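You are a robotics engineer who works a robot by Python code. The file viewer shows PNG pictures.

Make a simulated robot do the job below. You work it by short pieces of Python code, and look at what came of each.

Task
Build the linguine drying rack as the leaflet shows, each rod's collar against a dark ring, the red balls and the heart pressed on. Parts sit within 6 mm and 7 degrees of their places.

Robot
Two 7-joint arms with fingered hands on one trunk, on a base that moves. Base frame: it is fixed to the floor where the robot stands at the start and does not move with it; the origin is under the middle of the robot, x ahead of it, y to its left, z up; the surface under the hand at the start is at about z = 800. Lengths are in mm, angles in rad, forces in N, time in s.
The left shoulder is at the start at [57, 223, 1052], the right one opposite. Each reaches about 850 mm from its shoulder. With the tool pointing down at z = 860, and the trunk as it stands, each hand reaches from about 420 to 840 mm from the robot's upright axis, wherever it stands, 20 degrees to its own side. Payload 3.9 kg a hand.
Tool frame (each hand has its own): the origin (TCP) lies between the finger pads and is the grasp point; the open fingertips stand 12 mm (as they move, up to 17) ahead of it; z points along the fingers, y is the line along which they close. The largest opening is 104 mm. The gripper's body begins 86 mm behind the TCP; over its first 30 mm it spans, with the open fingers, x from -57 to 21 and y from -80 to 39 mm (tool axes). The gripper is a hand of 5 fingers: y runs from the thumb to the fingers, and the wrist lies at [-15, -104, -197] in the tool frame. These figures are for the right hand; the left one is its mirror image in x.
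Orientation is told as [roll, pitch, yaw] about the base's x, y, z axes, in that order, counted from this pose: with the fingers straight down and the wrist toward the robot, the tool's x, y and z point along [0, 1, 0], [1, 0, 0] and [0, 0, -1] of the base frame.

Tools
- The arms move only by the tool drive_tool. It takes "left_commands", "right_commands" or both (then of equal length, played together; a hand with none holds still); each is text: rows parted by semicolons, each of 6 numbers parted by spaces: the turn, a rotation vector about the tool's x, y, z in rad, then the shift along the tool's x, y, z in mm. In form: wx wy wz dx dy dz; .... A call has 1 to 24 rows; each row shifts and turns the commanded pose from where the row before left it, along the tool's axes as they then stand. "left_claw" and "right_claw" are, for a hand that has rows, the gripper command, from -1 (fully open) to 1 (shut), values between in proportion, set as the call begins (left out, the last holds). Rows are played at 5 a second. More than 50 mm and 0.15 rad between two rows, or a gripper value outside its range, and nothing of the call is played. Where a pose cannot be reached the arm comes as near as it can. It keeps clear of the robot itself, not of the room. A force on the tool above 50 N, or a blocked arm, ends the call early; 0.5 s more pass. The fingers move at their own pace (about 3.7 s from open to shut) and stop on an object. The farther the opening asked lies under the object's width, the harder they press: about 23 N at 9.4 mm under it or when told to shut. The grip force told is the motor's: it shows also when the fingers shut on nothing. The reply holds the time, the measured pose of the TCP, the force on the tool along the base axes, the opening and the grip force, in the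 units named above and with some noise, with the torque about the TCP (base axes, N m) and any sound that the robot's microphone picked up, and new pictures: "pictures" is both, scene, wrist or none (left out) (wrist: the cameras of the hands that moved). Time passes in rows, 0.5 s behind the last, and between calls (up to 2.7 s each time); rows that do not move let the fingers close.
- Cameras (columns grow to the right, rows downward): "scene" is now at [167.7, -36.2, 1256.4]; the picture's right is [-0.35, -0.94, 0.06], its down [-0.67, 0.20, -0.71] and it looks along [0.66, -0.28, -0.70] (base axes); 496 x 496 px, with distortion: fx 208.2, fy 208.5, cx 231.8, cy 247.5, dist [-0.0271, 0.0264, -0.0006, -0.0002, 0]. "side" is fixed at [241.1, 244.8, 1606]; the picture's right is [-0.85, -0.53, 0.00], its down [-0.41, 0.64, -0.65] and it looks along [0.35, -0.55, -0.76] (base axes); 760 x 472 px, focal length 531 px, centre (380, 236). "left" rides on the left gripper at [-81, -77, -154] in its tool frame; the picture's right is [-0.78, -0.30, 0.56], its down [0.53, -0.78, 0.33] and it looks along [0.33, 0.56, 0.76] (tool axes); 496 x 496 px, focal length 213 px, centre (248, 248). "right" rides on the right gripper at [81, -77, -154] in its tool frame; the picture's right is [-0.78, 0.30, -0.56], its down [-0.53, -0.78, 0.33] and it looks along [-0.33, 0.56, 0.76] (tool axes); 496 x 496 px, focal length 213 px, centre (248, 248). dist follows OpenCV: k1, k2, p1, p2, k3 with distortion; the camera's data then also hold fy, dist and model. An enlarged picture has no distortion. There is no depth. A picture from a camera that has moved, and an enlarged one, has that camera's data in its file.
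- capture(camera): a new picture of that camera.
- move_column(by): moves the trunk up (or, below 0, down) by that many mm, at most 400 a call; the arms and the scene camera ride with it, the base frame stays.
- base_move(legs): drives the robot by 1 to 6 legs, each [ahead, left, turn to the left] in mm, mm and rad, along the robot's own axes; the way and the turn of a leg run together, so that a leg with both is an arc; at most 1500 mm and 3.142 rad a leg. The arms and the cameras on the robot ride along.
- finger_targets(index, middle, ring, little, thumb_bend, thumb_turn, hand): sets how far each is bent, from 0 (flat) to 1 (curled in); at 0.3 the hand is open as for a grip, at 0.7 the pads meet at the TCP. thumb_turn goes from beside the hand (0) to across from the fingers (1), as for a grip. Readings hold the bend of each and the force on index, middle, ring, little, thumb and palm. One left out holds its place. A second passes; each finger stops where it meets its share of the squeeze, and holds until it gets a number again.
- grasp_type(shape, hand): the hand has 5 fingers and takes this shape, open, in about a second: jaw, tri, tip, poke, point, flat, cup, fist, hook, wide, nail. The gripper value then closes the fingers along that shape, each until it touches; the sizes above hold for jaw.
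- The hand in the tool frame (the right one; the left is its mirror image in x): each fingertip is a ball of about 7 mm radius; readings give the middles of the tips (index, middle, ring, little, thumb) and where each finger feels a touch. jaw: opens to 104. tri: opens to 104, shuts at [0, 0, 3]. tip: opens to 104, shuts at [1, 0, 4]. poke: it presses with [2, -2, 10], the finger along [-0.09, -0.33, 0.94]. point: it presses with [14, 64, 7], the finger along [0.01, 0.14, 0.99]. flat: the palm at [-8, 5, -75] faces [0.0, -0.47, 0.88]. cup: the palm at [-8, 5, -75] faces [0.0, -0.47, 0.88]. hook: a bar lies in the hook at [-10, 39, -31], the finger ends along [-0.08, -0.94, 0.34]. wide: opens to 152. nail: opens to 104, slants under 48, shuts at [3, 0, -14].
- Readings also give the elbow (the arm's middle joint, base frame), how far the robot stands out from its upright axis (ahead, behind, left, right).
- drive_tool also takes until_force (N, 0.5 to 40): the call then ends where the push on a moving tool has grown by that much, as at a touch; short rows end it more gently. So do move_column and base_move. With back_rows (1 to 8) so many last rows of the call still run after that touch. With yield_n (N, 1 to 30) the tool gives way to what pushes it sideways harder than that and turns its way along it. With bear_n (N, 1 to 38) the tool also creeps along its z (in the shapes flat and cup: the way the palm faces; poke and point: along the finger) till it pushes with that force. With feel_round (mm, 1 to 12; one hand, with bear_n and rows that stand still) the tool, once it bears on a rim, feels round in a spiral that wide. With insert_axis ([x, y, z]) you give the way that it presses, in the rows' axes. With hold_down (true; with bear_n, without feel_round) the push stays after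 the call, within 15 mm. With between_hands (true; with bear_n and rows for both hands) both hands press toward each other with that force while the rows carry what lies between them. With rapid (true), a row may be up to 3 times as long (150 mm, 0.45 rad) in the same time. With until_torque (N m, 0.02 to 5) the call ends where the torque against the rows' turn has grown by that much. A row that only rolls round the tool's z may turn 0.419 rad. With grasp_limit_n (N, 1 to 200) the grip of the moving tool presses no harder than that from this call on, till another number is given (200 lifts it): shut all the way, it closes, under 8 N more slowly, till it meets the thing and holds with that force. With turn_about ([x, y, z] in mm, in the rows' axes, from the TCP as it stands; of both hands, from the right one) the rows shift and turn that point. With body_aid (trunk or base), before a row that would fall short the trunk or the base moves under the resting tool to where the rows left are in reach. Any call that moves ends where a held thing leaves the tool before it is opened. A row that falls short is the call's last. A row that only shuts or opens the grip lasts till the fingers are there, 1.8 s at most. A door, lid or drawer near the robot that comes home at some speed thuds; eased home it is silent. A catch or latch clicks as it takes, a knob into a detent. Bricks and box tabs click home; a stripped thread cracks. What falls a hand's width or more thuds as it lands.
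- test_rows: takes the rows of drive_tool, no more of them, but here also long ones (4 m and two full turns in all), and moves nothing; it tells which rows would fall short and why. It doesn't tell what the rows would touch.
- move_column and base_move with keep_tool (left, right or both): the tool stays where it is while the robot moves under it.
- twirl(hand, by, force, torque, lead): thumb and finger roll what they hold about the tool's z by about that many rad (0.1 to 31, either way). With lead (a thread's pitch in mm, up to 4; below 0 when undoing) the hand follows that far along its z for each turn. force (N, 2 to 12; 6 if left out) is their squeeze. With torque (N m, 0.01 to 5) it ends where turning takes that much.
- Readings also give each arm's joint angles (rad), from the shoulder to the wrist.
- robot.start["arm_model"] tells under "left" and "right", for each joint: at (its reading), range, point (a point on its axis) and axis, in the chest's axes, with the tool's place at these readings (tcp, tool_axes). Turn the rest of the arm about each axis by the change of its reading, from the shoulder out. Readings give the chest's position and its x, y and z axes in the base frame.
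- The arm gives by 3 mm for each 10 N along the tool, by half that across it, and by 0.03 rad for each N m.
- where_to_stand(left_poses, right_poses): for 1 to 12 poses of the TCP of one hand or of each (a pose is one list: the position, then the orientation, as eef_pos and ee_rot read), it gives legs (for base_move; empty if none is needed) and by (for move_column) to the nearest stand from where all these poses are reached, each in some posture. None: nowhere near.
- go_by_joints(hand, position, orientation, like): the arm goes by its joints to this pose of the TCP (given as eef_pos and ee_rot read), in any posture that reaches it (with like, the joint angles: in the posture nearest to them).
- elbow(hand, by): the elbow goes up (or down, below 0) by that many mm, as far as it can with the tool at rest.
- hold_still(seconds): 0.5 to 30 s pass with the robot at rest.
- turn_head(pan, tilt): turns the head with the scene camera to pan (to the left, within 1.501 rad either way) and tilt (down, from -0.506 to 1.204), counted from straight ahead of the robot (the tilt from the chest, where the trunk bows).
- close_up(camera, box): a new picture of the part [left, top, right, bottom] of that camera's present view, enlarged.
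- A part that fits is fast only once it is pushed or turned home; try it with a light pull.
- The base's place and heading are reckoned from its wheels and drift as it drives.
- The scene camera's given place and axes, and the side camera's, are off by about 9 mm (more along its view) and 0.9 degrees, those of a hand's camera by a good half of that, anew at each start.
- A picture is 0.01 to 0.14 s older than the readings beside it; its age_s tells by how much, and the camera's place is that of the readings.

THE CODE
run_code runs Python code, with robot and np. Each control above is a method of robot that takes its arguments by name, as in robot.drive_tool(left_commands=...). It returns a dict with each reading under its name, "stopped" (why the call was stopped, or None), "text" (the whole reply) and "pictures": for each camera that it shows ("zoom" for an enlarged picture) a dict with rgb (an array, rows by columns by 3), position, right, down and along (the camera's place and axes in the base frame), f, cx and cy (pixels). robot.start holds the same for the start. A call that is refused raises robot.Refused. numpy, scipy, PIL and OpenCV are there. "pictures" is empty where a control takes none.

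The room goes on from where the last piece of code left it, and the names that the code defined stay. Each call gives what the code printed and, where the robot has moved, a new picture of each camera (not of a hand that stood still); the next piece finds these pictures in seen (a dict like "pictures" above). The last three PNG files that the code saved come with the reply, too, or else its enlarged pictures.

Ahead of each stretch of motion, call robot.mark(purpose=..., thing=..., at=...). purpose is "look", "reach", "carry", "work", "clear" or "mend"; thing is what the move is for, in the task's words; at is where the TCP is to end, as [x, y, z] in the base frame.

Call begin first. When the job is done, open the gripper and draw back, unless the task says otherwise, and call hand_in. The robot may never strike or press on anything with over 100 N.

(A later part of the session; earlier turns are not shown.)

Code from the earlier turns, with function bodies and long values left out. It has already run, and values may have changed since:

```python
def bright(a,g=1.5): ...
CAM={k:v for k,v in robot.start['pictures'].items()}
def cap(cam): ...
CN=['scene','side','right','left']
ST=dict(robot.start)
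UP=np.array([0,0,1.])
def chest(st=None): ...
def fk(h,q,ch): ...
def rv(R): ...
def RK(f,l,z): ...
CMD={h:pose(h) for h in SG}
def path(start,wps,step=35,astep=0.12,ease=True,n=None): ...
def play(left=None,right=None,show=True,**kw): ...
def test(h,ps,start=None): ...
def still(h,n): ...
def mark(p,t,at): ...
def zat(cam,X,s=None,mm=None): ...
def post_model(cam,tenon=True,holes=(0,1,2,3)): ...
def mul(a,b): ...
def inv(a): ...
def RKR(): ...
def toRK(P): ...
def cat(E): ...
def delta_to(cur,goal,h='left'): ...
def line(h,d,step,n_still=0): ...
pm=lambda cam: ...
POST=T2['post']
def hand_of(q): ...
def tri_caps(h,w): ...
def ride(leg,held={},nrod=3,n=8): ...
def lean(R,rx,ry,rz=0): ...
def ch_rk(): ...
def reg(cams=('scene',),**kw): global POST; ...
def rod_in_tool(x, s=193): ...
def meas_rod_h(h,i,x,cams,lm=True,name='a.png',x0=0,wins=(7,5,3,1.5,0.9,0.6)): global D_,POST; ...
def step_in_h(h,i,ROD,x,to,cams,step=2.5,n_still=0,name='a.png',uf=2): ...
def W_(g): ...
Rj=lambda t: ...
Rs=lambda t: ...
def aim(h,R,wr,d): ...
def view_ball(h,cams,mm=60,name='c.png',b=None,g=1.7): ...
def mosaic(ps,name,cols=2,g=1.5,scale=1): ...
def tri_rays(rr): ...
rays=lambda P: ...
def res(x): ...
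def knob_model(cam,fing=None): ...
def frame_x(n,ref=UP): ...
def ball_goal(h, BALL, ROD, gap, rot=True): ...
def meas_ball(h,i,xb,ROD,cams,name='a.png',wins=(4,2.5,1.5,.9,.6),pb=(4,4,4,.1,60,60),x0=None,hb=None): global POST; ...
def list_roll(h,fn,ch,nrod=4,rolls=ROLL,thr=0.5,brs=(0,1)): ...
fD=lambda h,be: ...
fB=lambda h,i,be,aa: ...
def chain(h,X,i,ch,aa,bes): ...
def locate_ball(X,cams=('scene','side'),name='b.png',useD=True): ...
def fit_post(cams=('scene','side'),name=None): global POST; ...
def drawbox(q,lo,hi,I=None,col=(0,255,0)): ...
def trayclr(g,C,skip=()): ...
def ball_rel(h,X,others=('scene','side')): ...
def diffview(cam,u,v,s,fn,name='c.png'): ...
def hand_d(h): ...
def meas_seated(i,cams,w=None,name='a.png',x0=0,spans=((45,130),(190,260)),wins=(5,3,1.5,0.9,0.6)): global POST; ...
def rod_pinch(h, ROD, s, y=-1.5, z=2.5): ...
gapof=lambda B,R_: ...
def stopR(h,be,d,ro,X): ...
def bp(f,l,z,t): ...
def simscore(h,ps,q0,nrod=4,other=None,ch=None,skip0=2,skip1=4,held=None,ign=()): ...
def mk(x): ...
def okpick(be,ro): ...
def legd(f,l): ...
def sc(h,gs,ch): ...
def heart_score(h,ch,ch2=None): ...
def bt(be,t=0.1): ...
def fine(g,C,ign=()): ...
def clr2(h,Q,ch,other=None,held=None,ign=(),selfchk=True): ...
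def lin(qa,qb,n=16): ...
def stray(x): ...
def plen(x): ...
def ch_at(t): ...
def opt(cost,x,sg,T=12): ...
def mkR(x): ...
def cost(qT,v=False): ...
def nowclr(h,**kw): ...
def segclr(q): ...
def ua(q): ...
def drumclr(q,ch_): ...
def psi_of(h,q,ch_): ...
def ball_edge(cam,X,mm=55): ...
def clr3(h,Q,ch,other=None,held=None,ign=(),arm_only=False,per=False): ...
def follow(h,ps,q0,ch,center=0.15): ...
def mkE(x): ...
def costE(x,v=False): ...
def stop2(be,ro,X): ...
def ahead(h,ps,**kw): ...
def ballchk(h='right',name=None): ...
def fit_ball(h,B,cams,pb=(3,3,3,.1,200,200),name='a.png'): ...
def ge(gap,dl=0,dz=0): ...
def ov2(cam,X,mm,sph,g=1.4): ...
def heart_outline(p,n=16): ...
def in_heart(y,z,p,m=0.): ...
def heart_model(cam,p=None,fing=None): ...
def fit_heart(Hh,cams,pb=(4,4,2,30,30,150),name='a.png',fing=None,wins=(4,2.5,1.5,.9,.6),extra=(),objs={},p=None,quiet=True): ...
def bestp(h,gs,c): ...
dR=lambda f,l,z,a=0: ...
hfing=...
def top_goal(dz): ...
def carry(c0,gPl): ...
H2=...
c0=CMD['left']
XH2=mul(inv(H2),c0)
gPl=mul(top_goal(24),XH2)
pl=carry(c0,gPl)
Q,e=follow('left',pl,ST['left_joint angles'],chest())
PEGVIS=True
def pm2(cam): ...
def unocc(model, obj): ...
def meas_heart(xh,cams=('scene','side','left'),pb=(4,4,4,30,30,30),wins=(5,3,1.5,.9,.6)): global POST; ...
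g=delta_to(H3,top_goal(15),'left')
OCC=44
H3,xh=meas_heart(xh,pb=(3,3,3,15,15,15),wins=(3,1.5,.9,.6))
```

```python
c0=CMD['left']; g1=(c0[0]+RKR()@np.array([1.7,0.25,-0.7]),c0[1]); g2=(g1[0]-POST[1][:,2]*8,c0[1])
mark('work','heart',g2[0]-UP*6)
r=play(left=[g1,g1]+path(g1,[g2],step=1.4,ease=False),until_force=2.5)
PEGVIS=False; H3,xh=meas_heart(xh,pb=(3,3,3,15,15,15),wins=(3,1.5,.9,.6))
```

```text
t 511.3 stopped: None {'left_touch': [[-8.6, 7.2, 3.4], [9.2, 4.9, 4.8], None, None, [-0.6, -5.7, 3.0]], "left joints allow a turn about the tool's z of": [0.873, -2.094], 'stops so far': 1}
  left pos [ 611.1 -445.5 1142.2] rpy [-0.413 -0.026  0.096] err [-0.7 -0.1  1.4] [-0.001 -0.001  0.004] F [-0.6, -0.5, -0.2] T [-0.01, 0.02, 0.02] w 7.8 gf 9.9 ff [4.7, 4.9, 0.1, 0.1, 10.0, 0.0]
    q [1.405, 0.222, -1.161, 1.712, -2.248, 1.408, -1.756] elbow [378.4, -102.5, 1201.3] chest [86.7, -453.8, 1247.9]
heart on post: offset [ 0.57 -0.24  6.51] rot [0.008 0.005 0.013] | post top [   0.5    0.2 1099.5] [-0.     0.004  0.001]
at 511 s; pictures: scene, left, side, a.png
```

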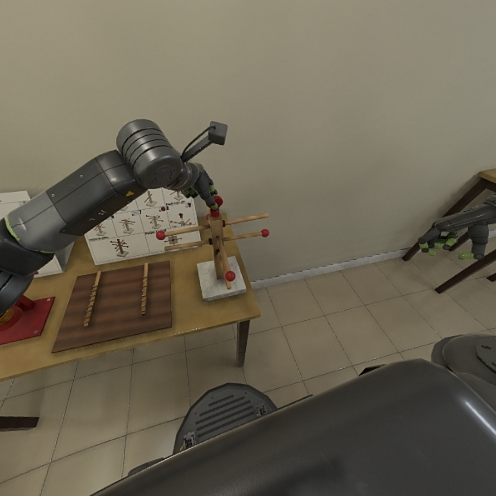

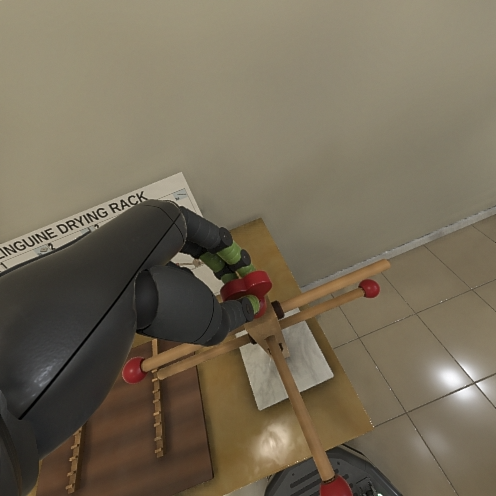

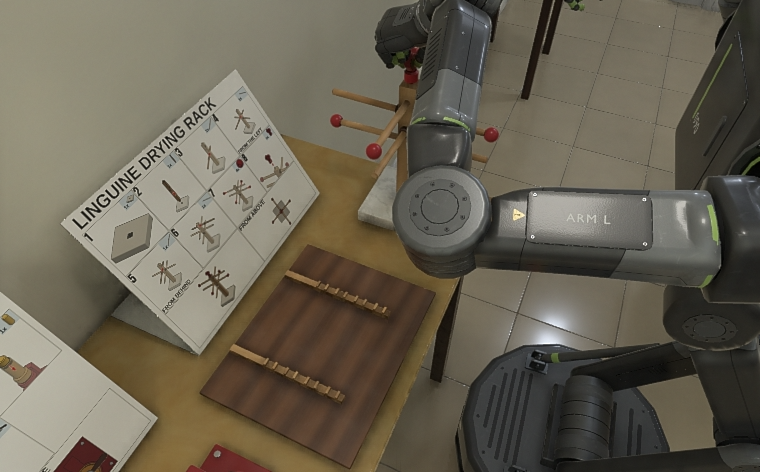

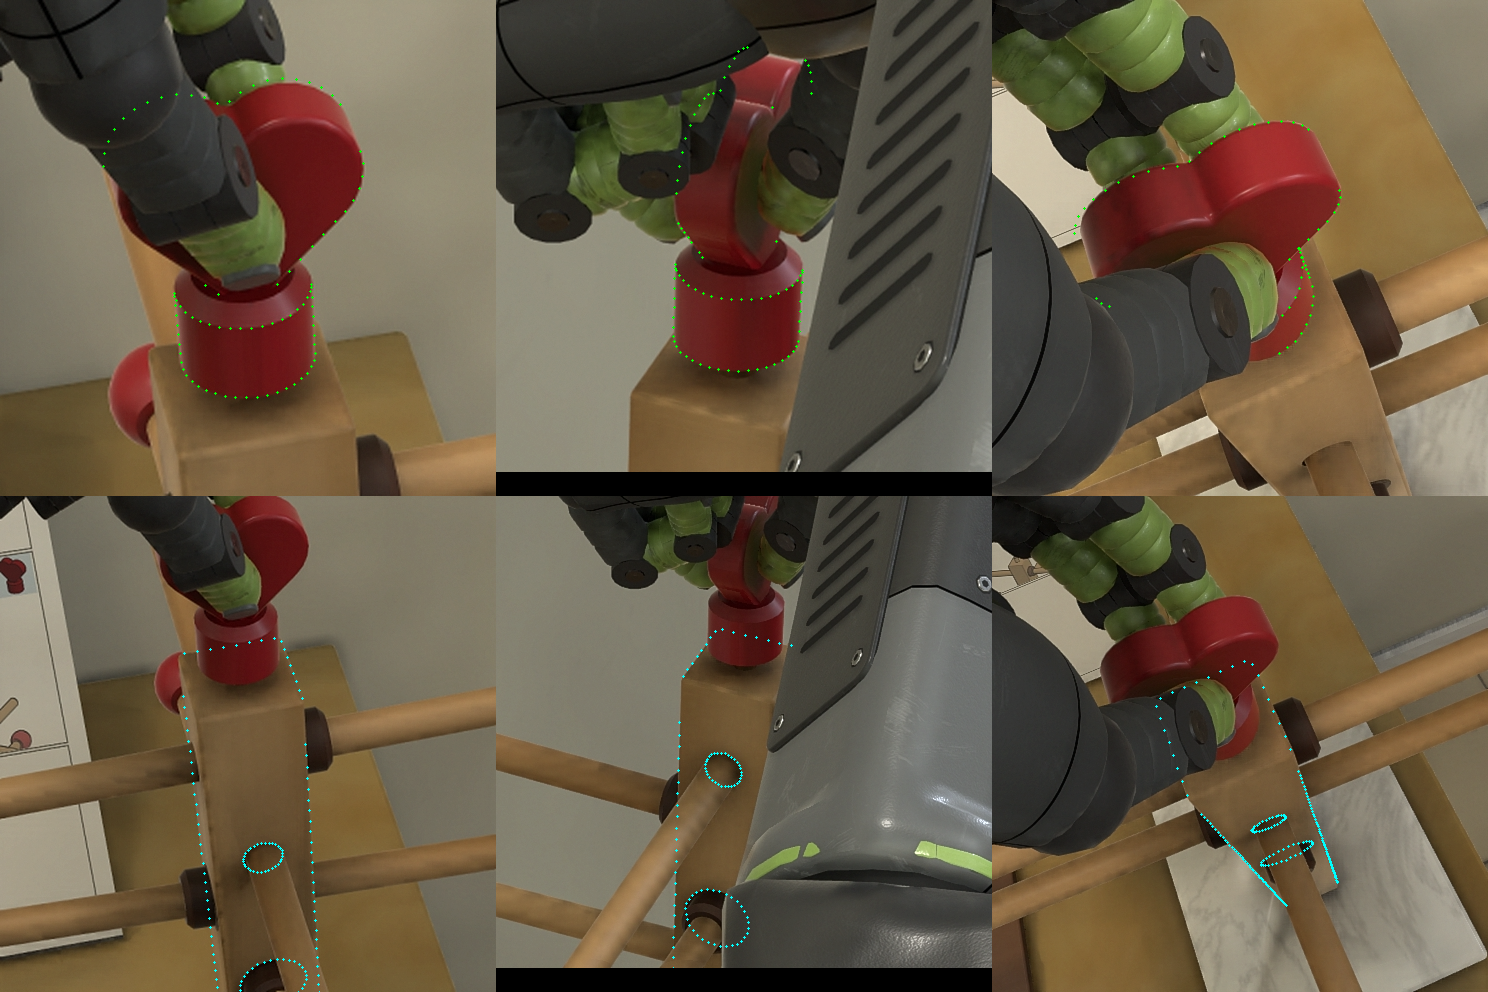

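```python
r=play(left=line('left',-POST[1][:,2]*9.2+RKR()@np.array([-0.4,0.1,0]),0.9,1),until_force=8,grasp_limit_n=16)
H3,xh=meas_heart(xh,pb=(3,3,3,15,15,15),wins=(3,1.5,.9,.6))
```

```text
t 513.9 stopped: None {'left_touch': [[-8.4, 6.5, 3.7], [8.9, 4.3, 4.1], None, None, [0.1, -5.8, 2.6]], "left joints allow a turn about the tool's z of": [0.873, -2.094], 'heard': 'snap', 'stops so far': 1}
  left pos [ 610.6 -445.  1134.5] rpy [-0.415 -0.031  0.097] err [-0.8  0.4  2.9] [-0.002 -0.006  0.005] F [0.0, 0.8, 6.2] T [-0.02, -0.02, -0.01] w 6.6 gf 16.1 ff [8.0, 8.3, 0.1, 0.0, 15.9, 0.0]
    q [1.393, 0.227, -1.169, 1.723, -2.264, 1.396, -1.747] elbow [378.0, -100.6, 1198.0] chest [86.4, -452.4, 1248.4]
heart on post: offset [ 0.28 -0.25  0.05] rot [-0.007 -0.008  0.024] | post top [   0.4    0.2 1099.5] [-0.001  0.003  0.003]
at 514 s; pictures: scene, left, side, a.png
```

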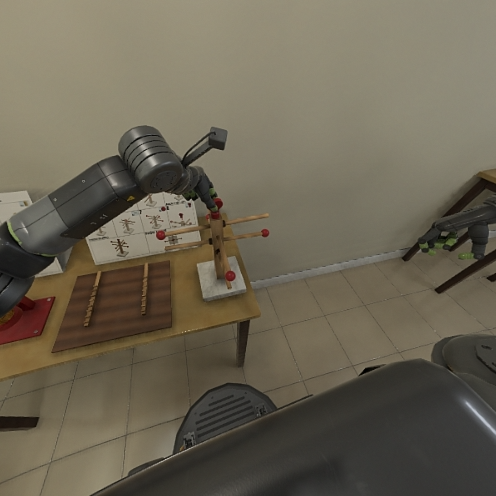

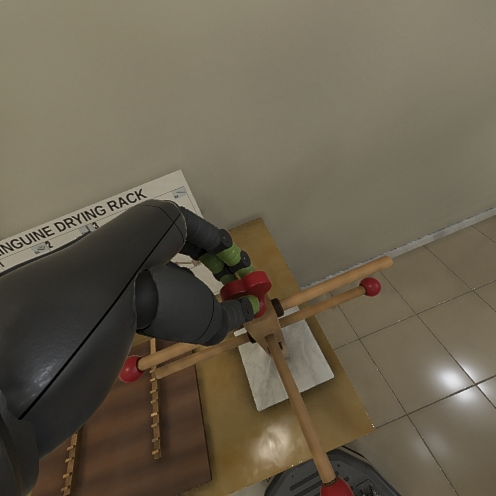

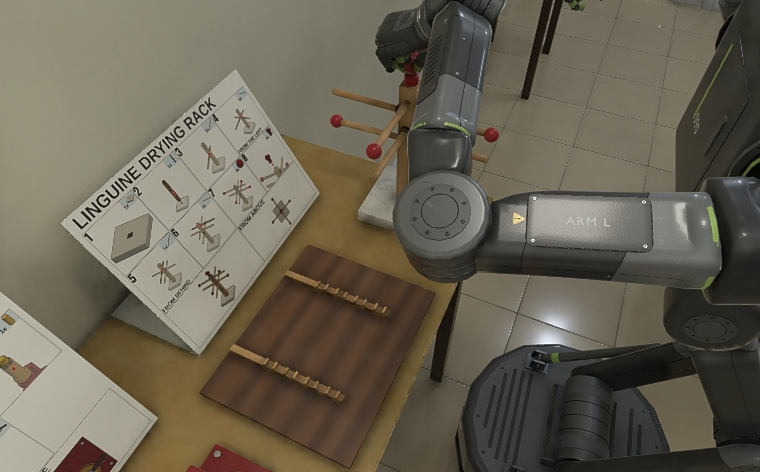

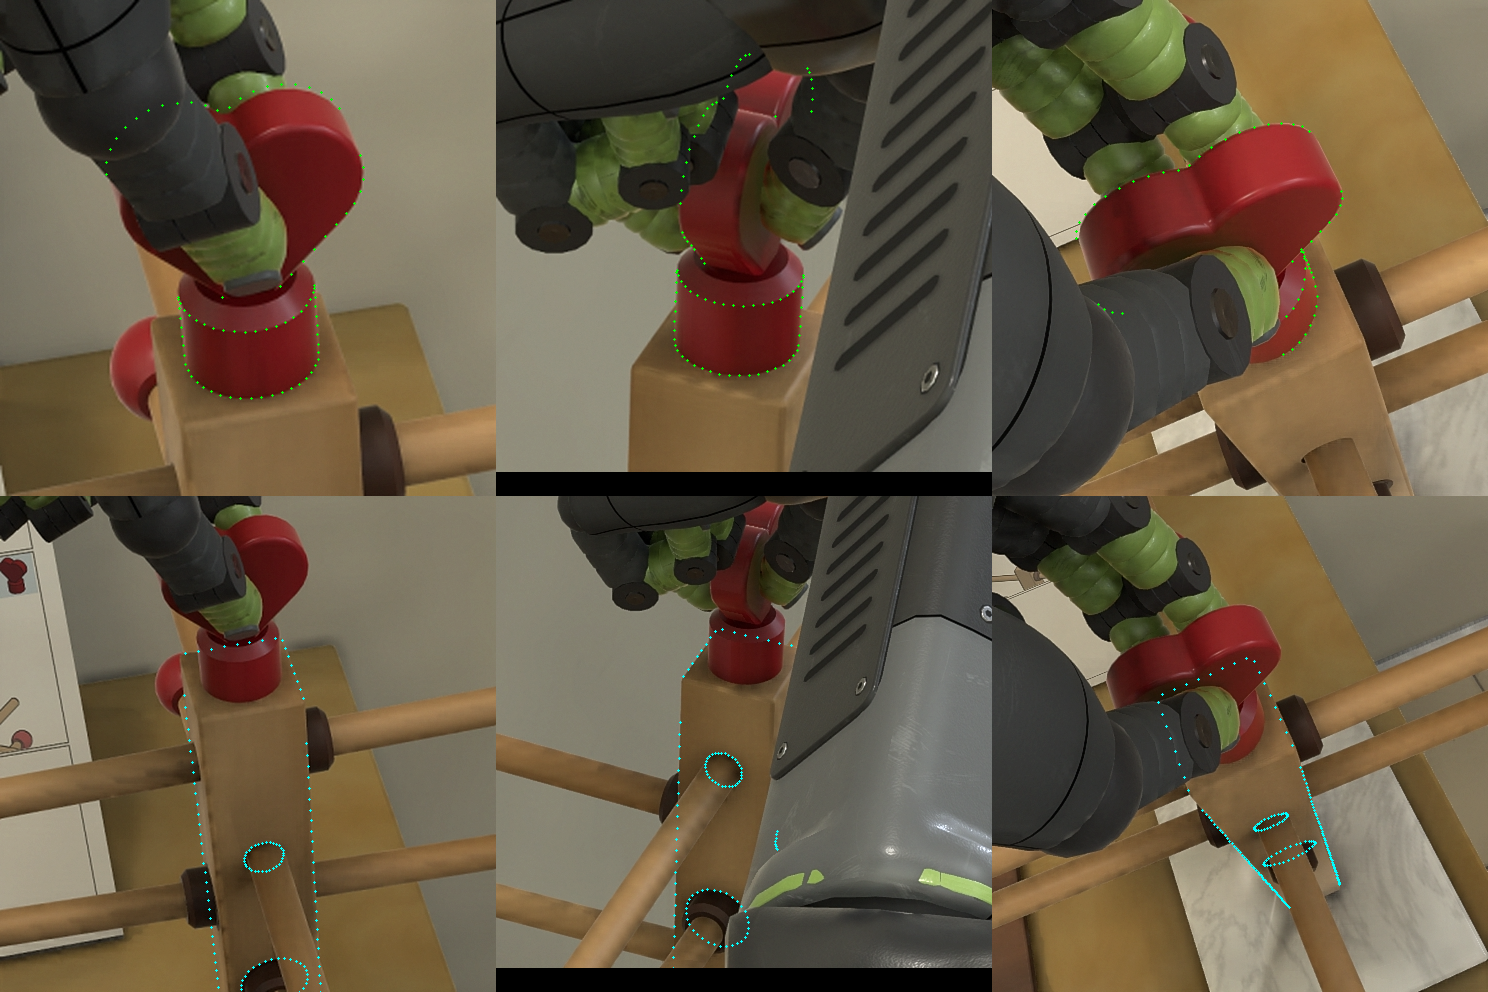

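```python
r=play(left=line('left',POST[1][:,2]*3.6,0.9,3))
H3,xh=meas_heart(xh,pb=(3,3,3,15,15,15),wins=(3,1.5,.9,.6))
```

```text
t 515.6 stopped: None {'left_mean force': [-0.39, 1.93, 0.83], 'left_touch': [[-8.4, 6.2, 3.7], [8.9, 4.7, 3.9], None, None, [0.8, -5.8, 3.1]], 'right_mean force': [0.07, 0.04, 0.12], "left joints allow a turn about the tool's z of": [0.873, -2.094], 'stops so far': 1}
  left pos [ 611.5 -445.4 1135.9] rpy [-0.411 -0.026  0.097] err [ 0.1 -0.   0.7] [ 0.001 -0.001  0.005] F [-0.7, 1.5, 1.2] T [0.02, 0.04, 0.01] w 6.2 gf 15.7 ff [7.8, 7.6, 0.1, 0.1, 15.4, 0.1]
    q [1.396, 0.223, -1.169, 1.719, -2.258, 1.4, -1.749] elbow [376.9, -103.3, 1198.9] chest [86.8, -452.2, 1248.3]
heart on post: offset [ 0.28 -0.28 -0.01] rot [-0.001 -0.004  0.022] | post top [   0.5    0.1 1099.5] [-0.001  0.003  0.005]
at 516 s; pictures: scene, side, a.png
```

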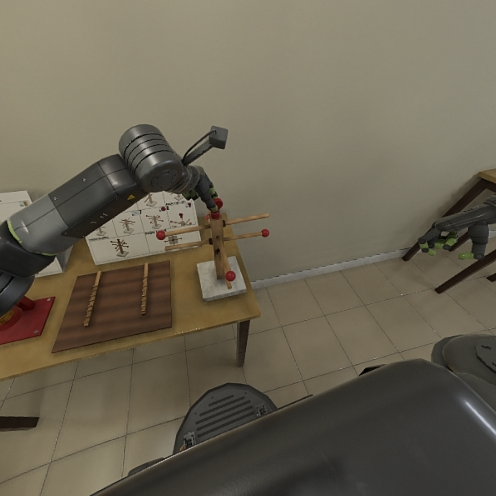

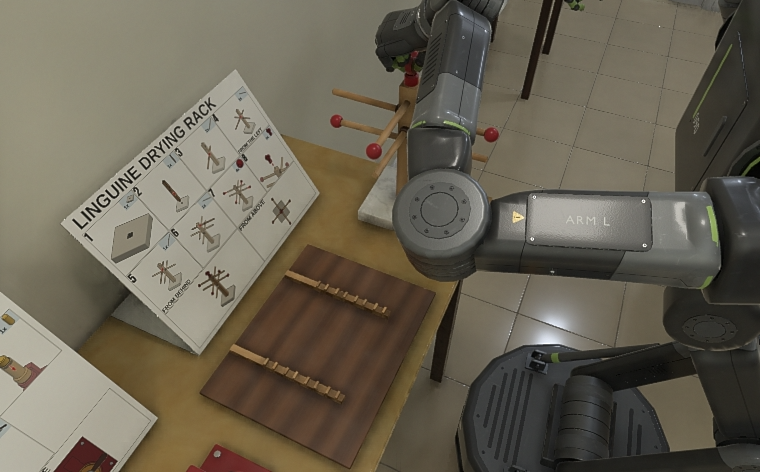

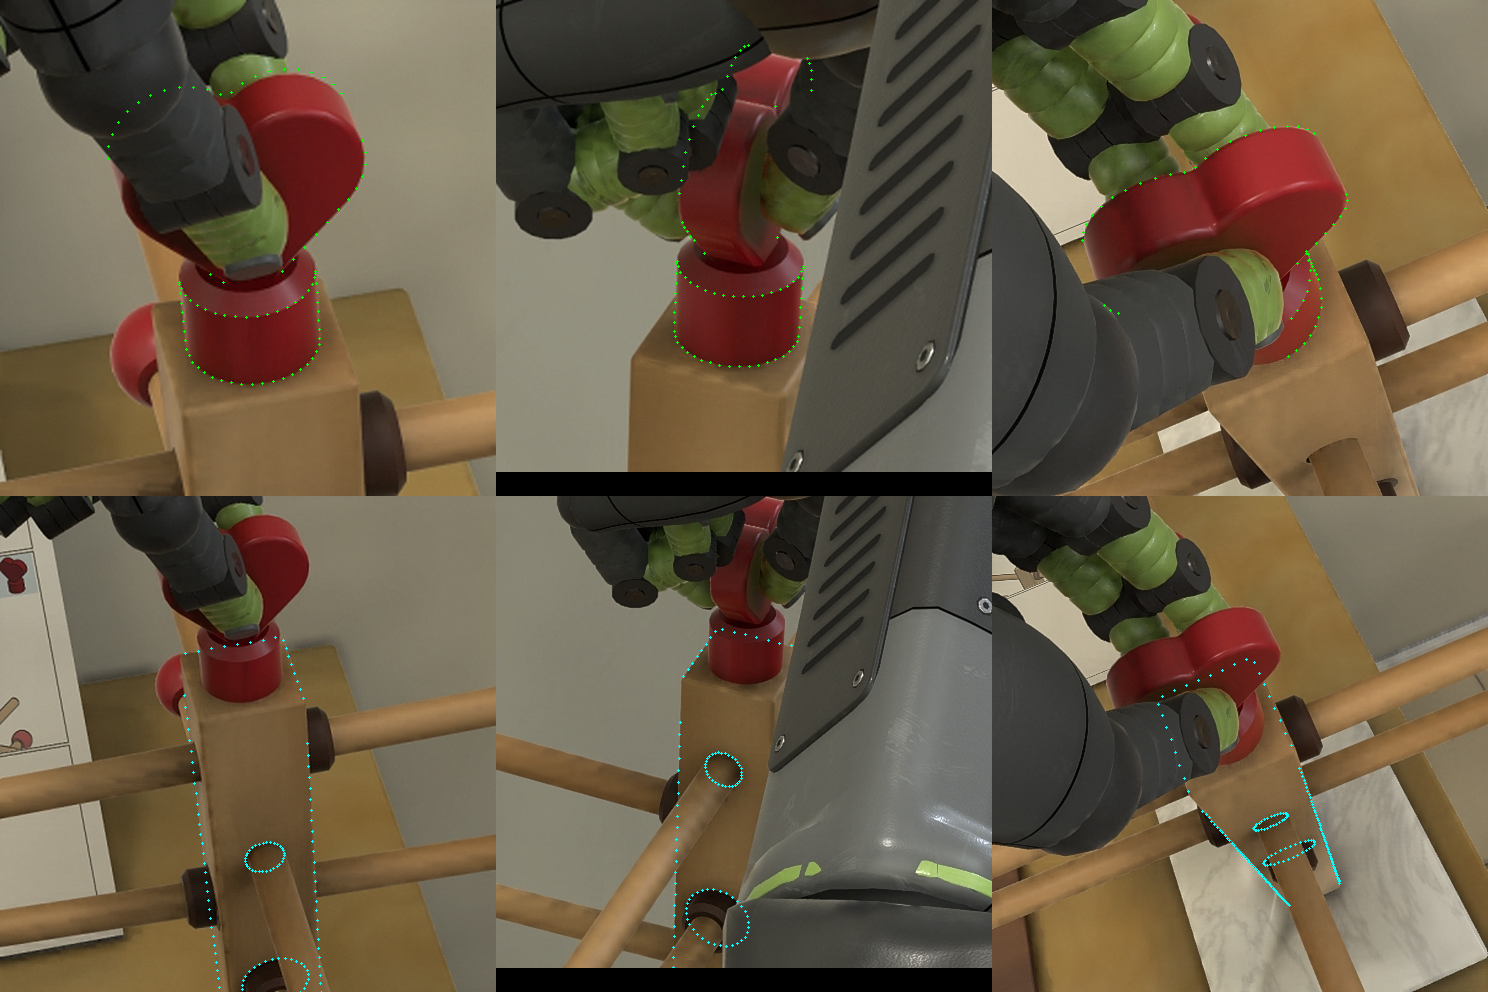

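```python
r=play(left=line('left',POST[1][:,2]*2.0+np.array([-0.1,0.6,0]),0.7,4))
H3,xh=meas_heart(xh,pb=(3,3,3,15,15,15),wins=(3,1.5,.9,.6))
```

```text
t 517.1 stopped: None {'left_mean force': [-1.24, 1.03, -4.52], 'left_touch': [[-7.5, 6.4, 4.0], [9.0, 5.4, 3.7], None, None, [1.5, -6.1, 3.2]], 'right_mean force': [-0.14, 0.26, 0.04], "left joints allow a turn about the tool's z of": [0.873, -2.094], 'stops so far': 1}
  left pos [ 611.2 -445.4 1137.5] rpy [-0.411 -0.026  0.097] err [-0.1 -0.6  0.3] [ 0.001 -0.001  0.005] F [-0.6, 0.6, -5.5] T [-0.03, -0.03, 0.07] w 5.6 gf 16.1 ff [7.2, 6.9, 0.0, 0.0, 15.3, 0.0]
    q [1.398, 0.225, -1.169, 1.719, -2.257, 1.401, -1.749] elbow [376.2, -104.2, 1196.6] chest [85.1, -451.8, 1247.8]
heart on post: offset [ 0.25 -0.26  0.04] rot [-0.003 -0.004  0.022] | post top [   0.6   -0.  1099.4] [-0.001  0.003  0.006]
at 517 s; pictures: scene, side, a.png
```

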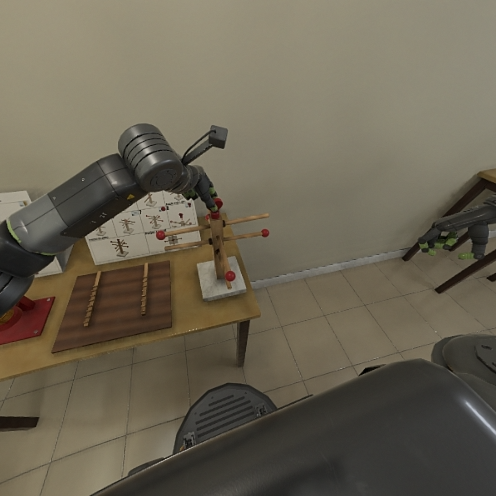

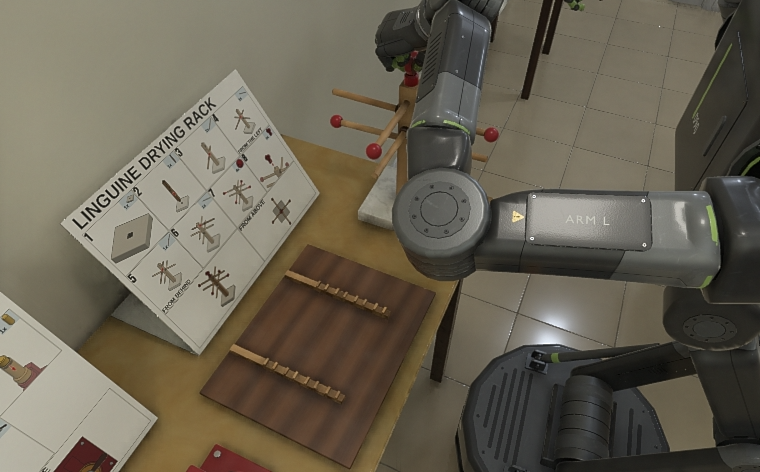

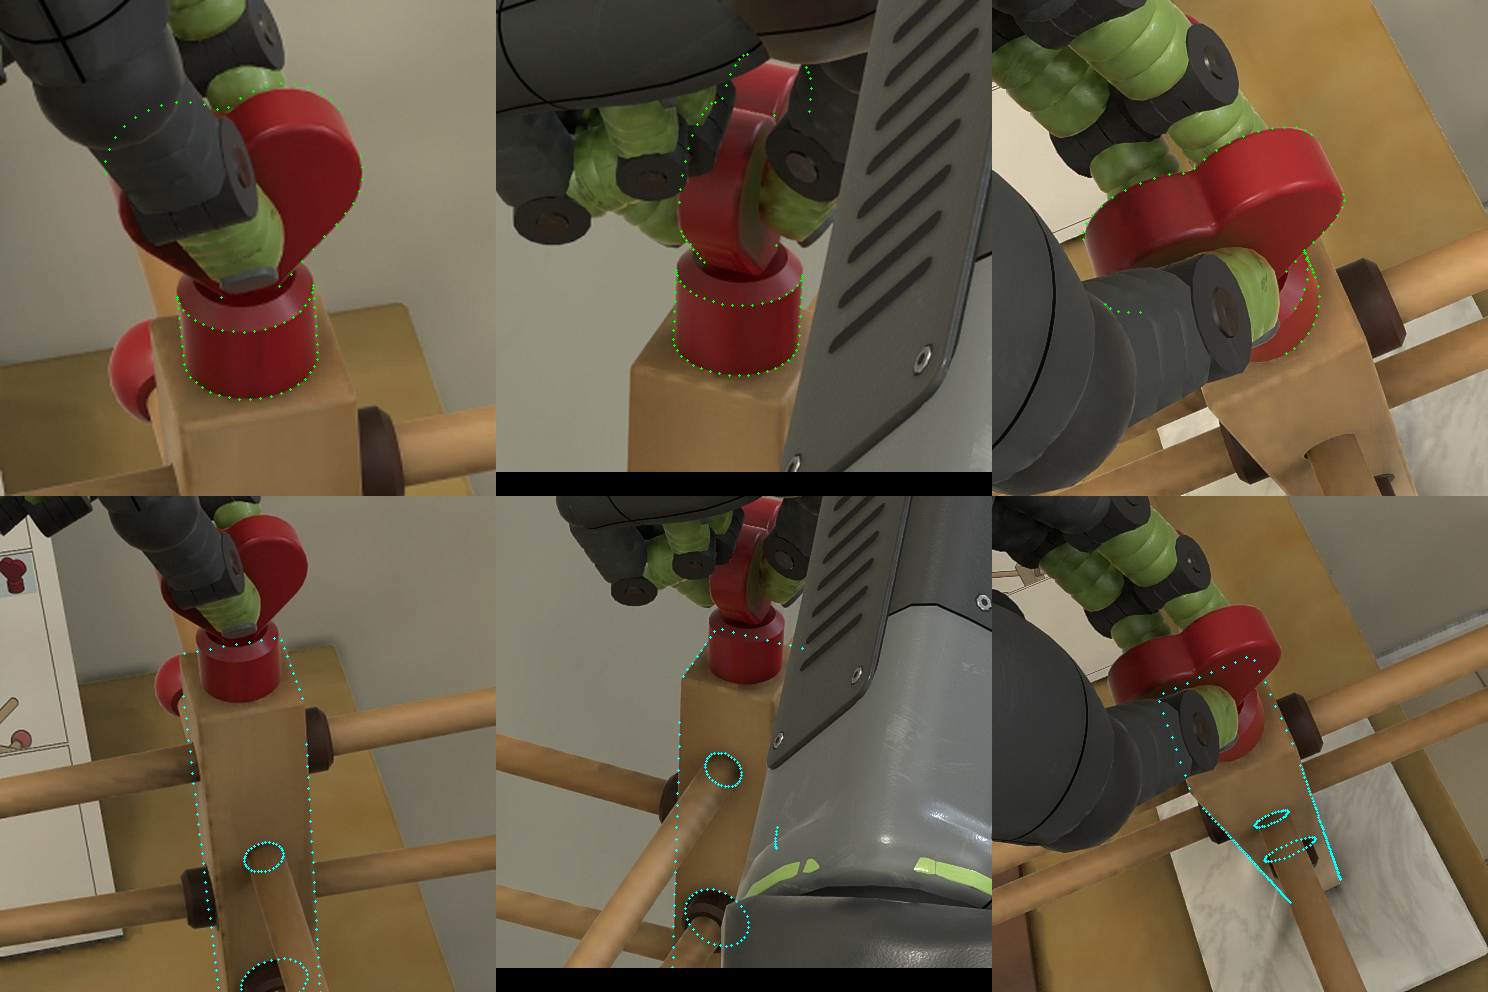

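```python
c0=CMD['left']; cr=(c0[0]-UP*1.2,c0[1])
pl=[cr]*4+path(cr,[(c0[0]+UP*50+RKR()@np.array([0,10,0]),c0[1]),(RK(-55,125,1195),c0[1]),(RK(-135,275,1120),c0[1]),(RK(-165,330,1020),c0[1])],step=32)
Q,e=follow('left',pl,ST['left_joint angles'],chest()); print(len(pl),clr3('left',Q,chest(),arm_only=True),[fine((toRK(p),RKR().T@R),tri_caps('left',min(100,6+5.7*(i+1))))[0] for i,(p,R) in enumerate(pl)])
if test('left',pl):
    mark('clear','heart',pl[-1][0])
    r=play(left=pl,right=still('right',1),left_claw=-1,right_claw=-1)
```

```text
21 (np.float64(129.4590363817433), 'self') [(11, 'post', 29), (11, 'post', 29), (11, 'post', 29), (12, 'post', 29), (28, 'post', 29), (59, 'post', 29), (71, 'post', 29), (84, 'post', 14), (99, 'post', 14), (104, 'rod4', 29), (104, 'rod4', 29), (101, 'rod4', 29), (103, 'rod4', 29), (106, 'rod4', 14), (112, 'rod4', 14), (123, 'rod4', 14), (137, 'rod4', 14), (151, 'rod4', 14), (165, 'rod4', 10), (151, 'heart', 29), (142, 'heart', 29)]
every row is in reach
t 522.4 stopped: None {"left joints allow a turn about the tool's z of": [0.175, -5.585], "right joints allow a turn about the tool's z of": [2.443, -0.175], 'heard': 'pop', 'stops so far': 1}
  left pos [ 395.7 -148.5 1018.8] rpy [-0.41  -0.028  0.096] err [-0.4  0.3 -1.2] [ 0.003 -0.003  0.004] F [-0.2, 0.2, -0.5] T [-0.01, -0.02, -0.01] w 102.6 gf 0.1 ff [0.0, 0.0, 0.1, 0.0, 0.0, 0.0]
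    q [0.707, 1.55, -0.942, 2.414, -2.07, 0.693, -2.087] elbow [29.9, 104.6, 1241.8] chest [84.4, -451.0, 1249.1]
  right pos [  464.5 -1022.4  1026.2] rpy [0.479 0.232 0.991] err [-0.4  0.5  0.8] [-0.001  0.002 -0.   ] F [-0.3, 0.2, -0.3] T [0.0, 0.02, -0.01] w 92.0 gf 0.1 ff [0.1, 0.0, 0.0, 0.0, 0.0, 0.0]
    q [0.944, 1.567, -1.082, 0.88, 2.149, -1.803, -1.23] elbow [257.5, -974.8, 1245.5] chest [84.4, -451.0, 1249.1]
at 522 s; pictures: scene, right, left, side
```

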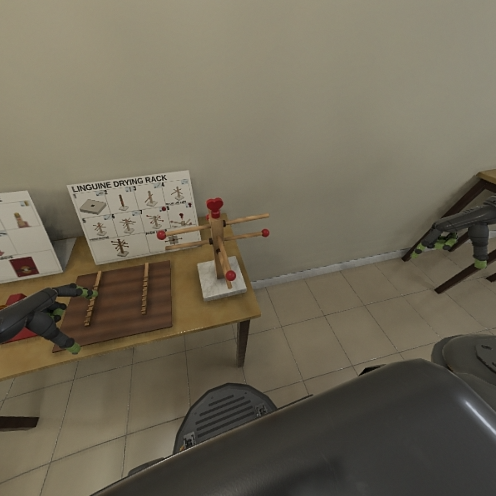

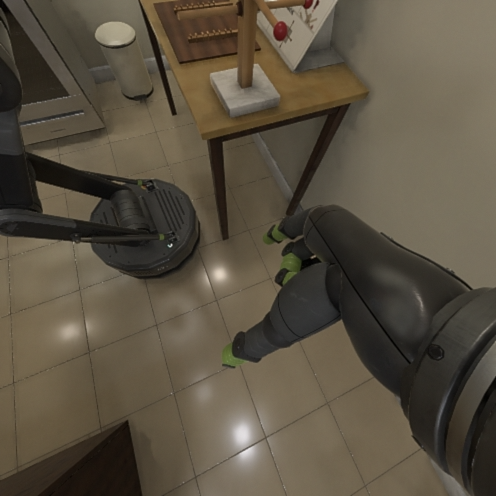

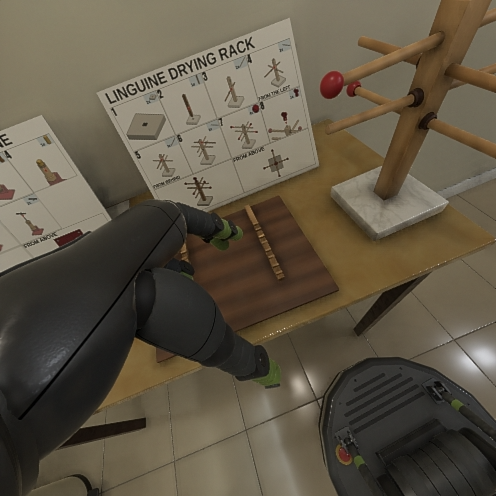

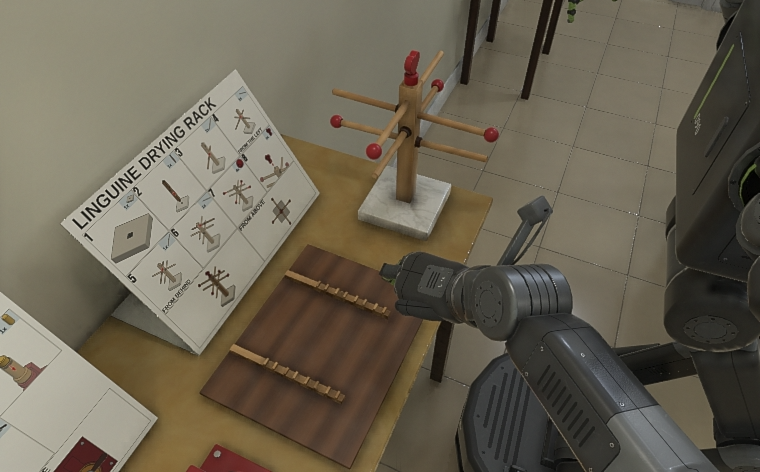

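```python
print([l for l in r['text'].split('\n') if 'heard' in l or 'pop' in l])
for c_ in CN: cap(c_)
def heart_seat(name='a.png'):
    global POST
    ex=[(zat(c_,RK(0,0,1075),mm=150),{'post':pm}) for c_ in ('scene','side')]
    T=fit_heart(top_goal(0),('scene','side'),pb=(3,3,3,40,40,100),extra=ex,objs={'post':POST+((1,1,1,3,3,6),)},wins=(3,1.5,.9,.6),name=name); POST=T['post']; rel=mul(inv(top_goal(0)),T['heart'])
    print('heart on post: offset',rel[0].round(2),'rot deg',np.degrees(rv(rel[1])).round(1),'| post foot',toRK(POST[0]).round(1),np.degrees(rv(RKR().T@POST[1])).round(2)); return T['heart']
H4=heart_seat()
mosaic([bright(zat(c_,RK(0,0,835),mm=90)['rgb'],1.3) for c_ in ('left','right','side')]+[bright(zat(c_,RK(*X),mm=70)['rgb'],1.3) for c_,X in (('scene',(0,145,1066)),('scene',(0,-145,1006)),('side',(-145,0,1036)),('side',(145,0,976)))],'b.png',cols=4,g=1)
```

```text
['heard: pop']
heart on post: offset [ 0.62 -0.73 -0.36] rot deg [-0.2  0.1 -0.4] | post foot [ -0.3  -0.1 829.7] [-0.08  0.17  0.24]
at 531 s; pictures: a.png, b.png
```

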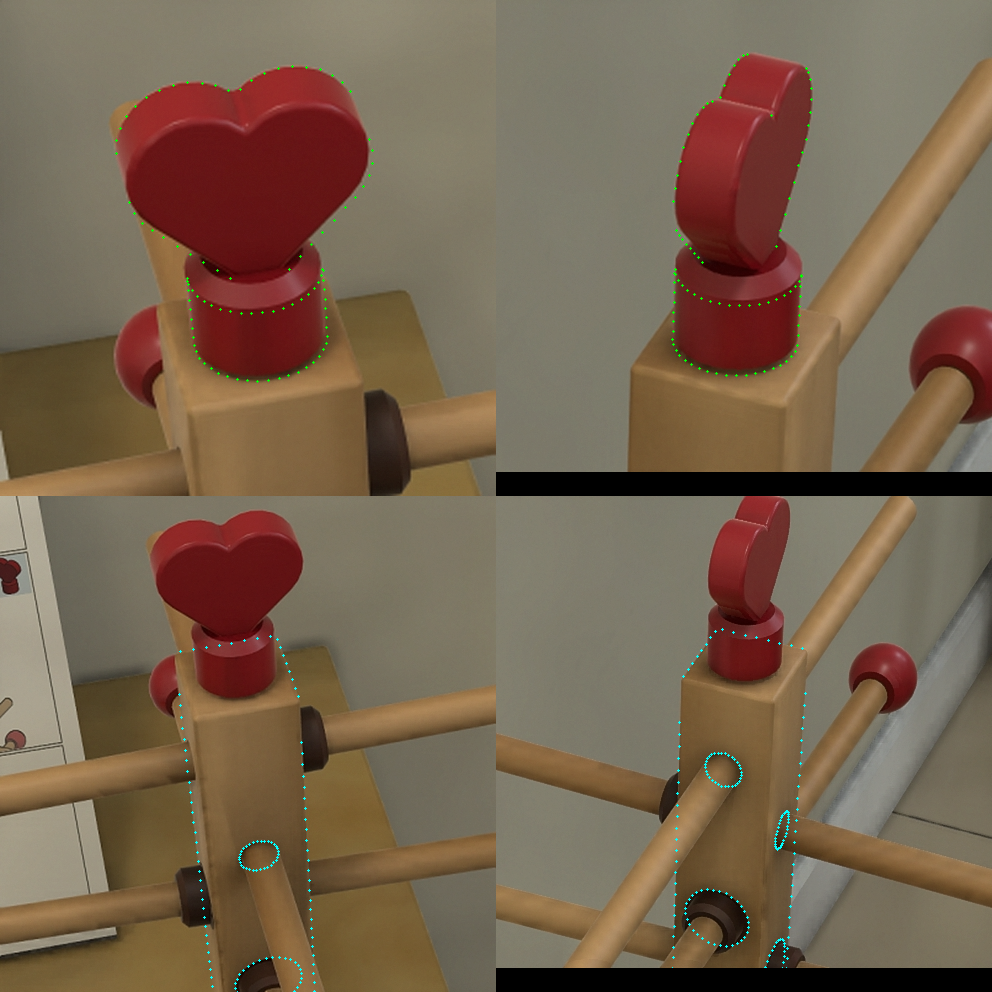

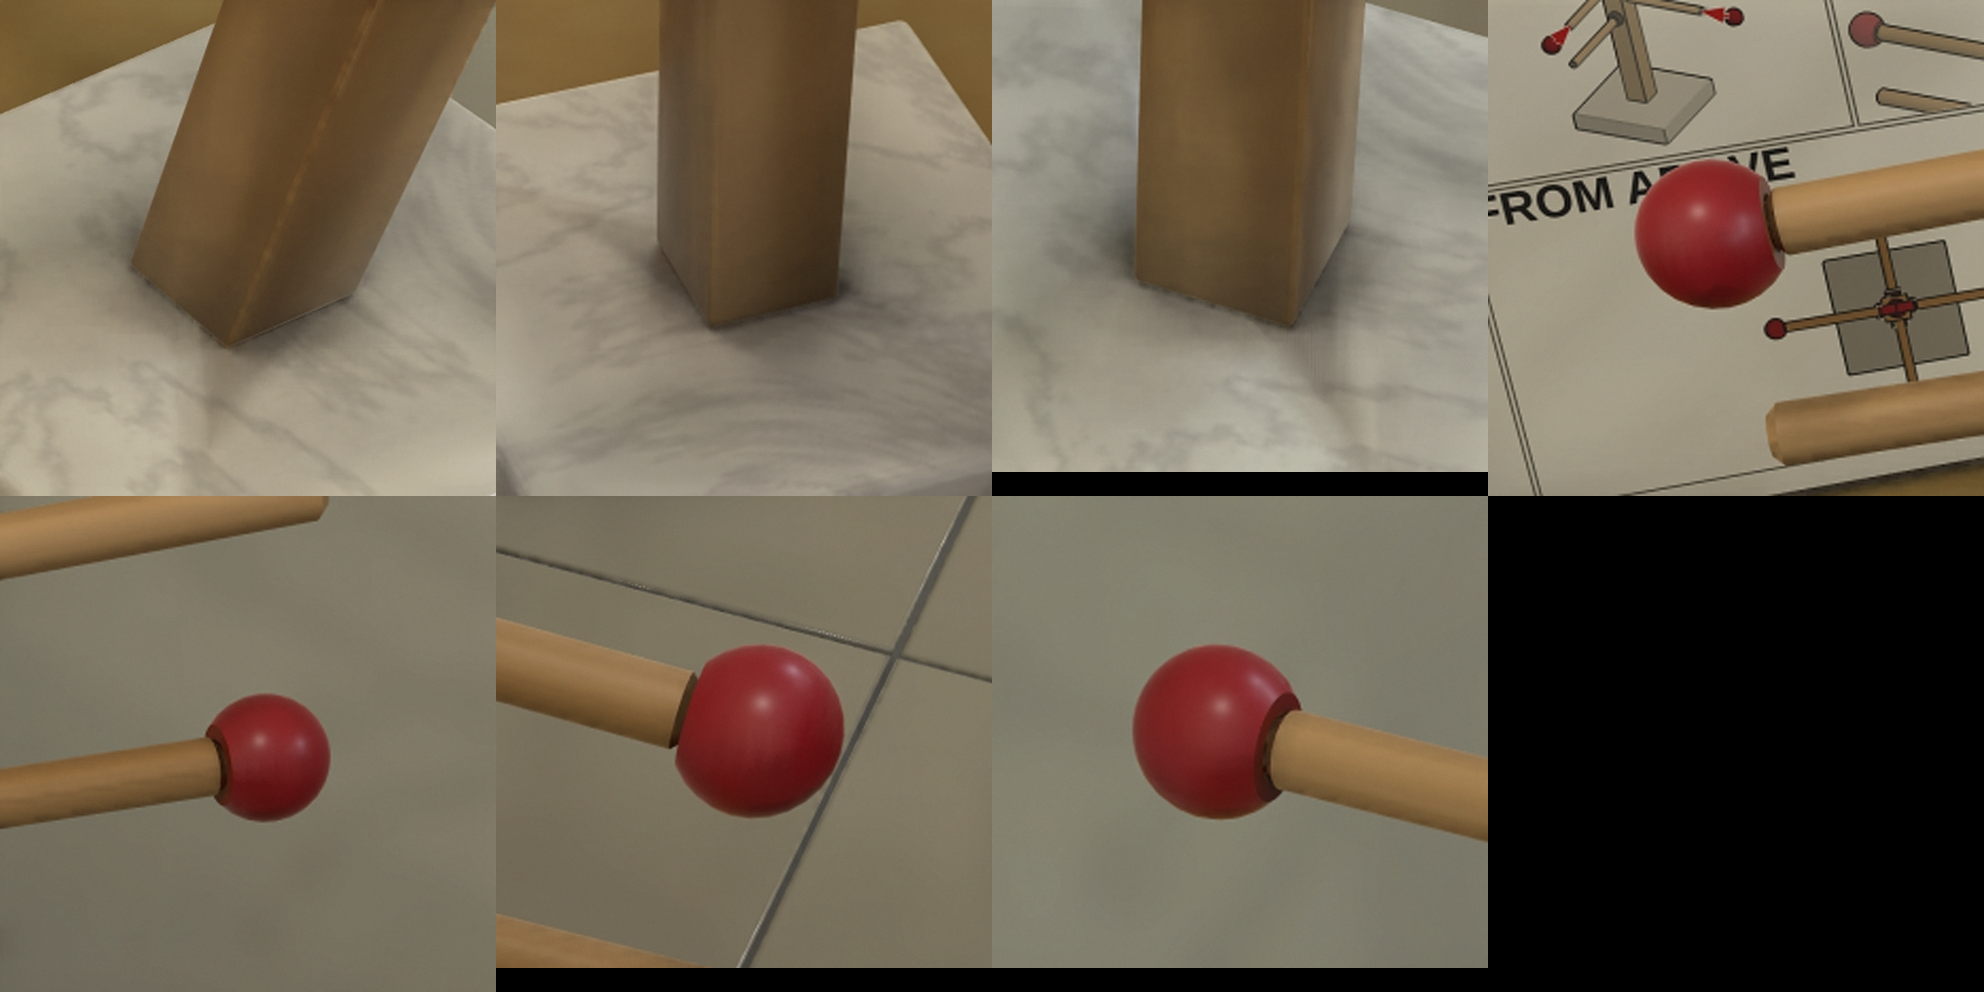

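```python
gB=(c0[0]-UP*2.0+np.array([-0.2,0.3,0]),c0[1]); xh_held=xh
c1=CMD['left']
pl=path(c1,[(RK(-135,275,1120),gB[1]),(RK(-55,125,1195),gB[1]),(gB[0]+UP*52+RKR()@np.array([0,8,0]),gB[1]),(gB[0]+UP*22,gB[1]),gB],step=28)
Q,e=follow('left',pl,ST['left_joint angles'],chest()); print(len(pl),clr3('left',Q,chest(),arm_only=True),[toRK(p).round().tolist() for p,R in pl[-6:]])
if test('left',pl):
    mark('mend','heart',gB[0])
    r=play(left=pl[:-3],left_claw=0.42,grasp_limit_n=10)
    for c_ in CN: cap(c_)
    T=fit_heart(top_goal(0.5),('scene','left'),pb=(.5,.5,.7,10,10,30),fing=hfing(top_goal(0)),extra=[(zat('left',RK(0,0,1075),mm=150),{'post':pm})],objs={'post':POST+((.5,.5,.3,1,1,2),)})
    Hd=hand_d('left'); tips=np.array(ST['left_fingertips']); print(((Hd[0]+tips[[0,1,4]]@Hd[1].T-T['heart'][0])@T['heart'][1]).round(1), (gB[0]-CMD['left'][0])@RKR())
```

```text
20 (np.float64(132.28479449744944), 'self') [[-19.0, 58.0, 1193.0], [-7.0, 35.0, 1191.0], [1.0, 11.0, 1186.0], [1.0, 4.0, 1160.0], [1.0, 4.0, 1143.0], [1.0, 4.0, 1135.0]]
every row is in reach
t 537.9 stopped: None {"left joints allow a turn about the tool's z of": [0.873, -1.92], 'stops so far': 1}
  left pos [ 610.1 -438.2 1185.6] rpy [-0.414 -0.026  0.096] err [ 0.  -0.2 -0.2] [-0.002 -0.001  0.004] F [0.3, -1.0, 0.2] T [0.0, 0.01, 0.03] w 31.4 gf 0.2 ff [0.0, 0.0, 0.0, 0.0, 0.0, 0.1]
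    q [1.475, 0.215, -1.094, 1.693, -2.176, 1.475, -1.787] elbow [380.1, -101.5, 1226.1] chest [85.6, -452.9, 1250.0]
[[ 20.4  -1.6  90.6]
 [ 21.6  14.9  83.3]
 [-24.6   9.9  86.4]] [ -0.026  -6.566 -50.663]
at 541 s; pictures: scene, left, side, a.png
```

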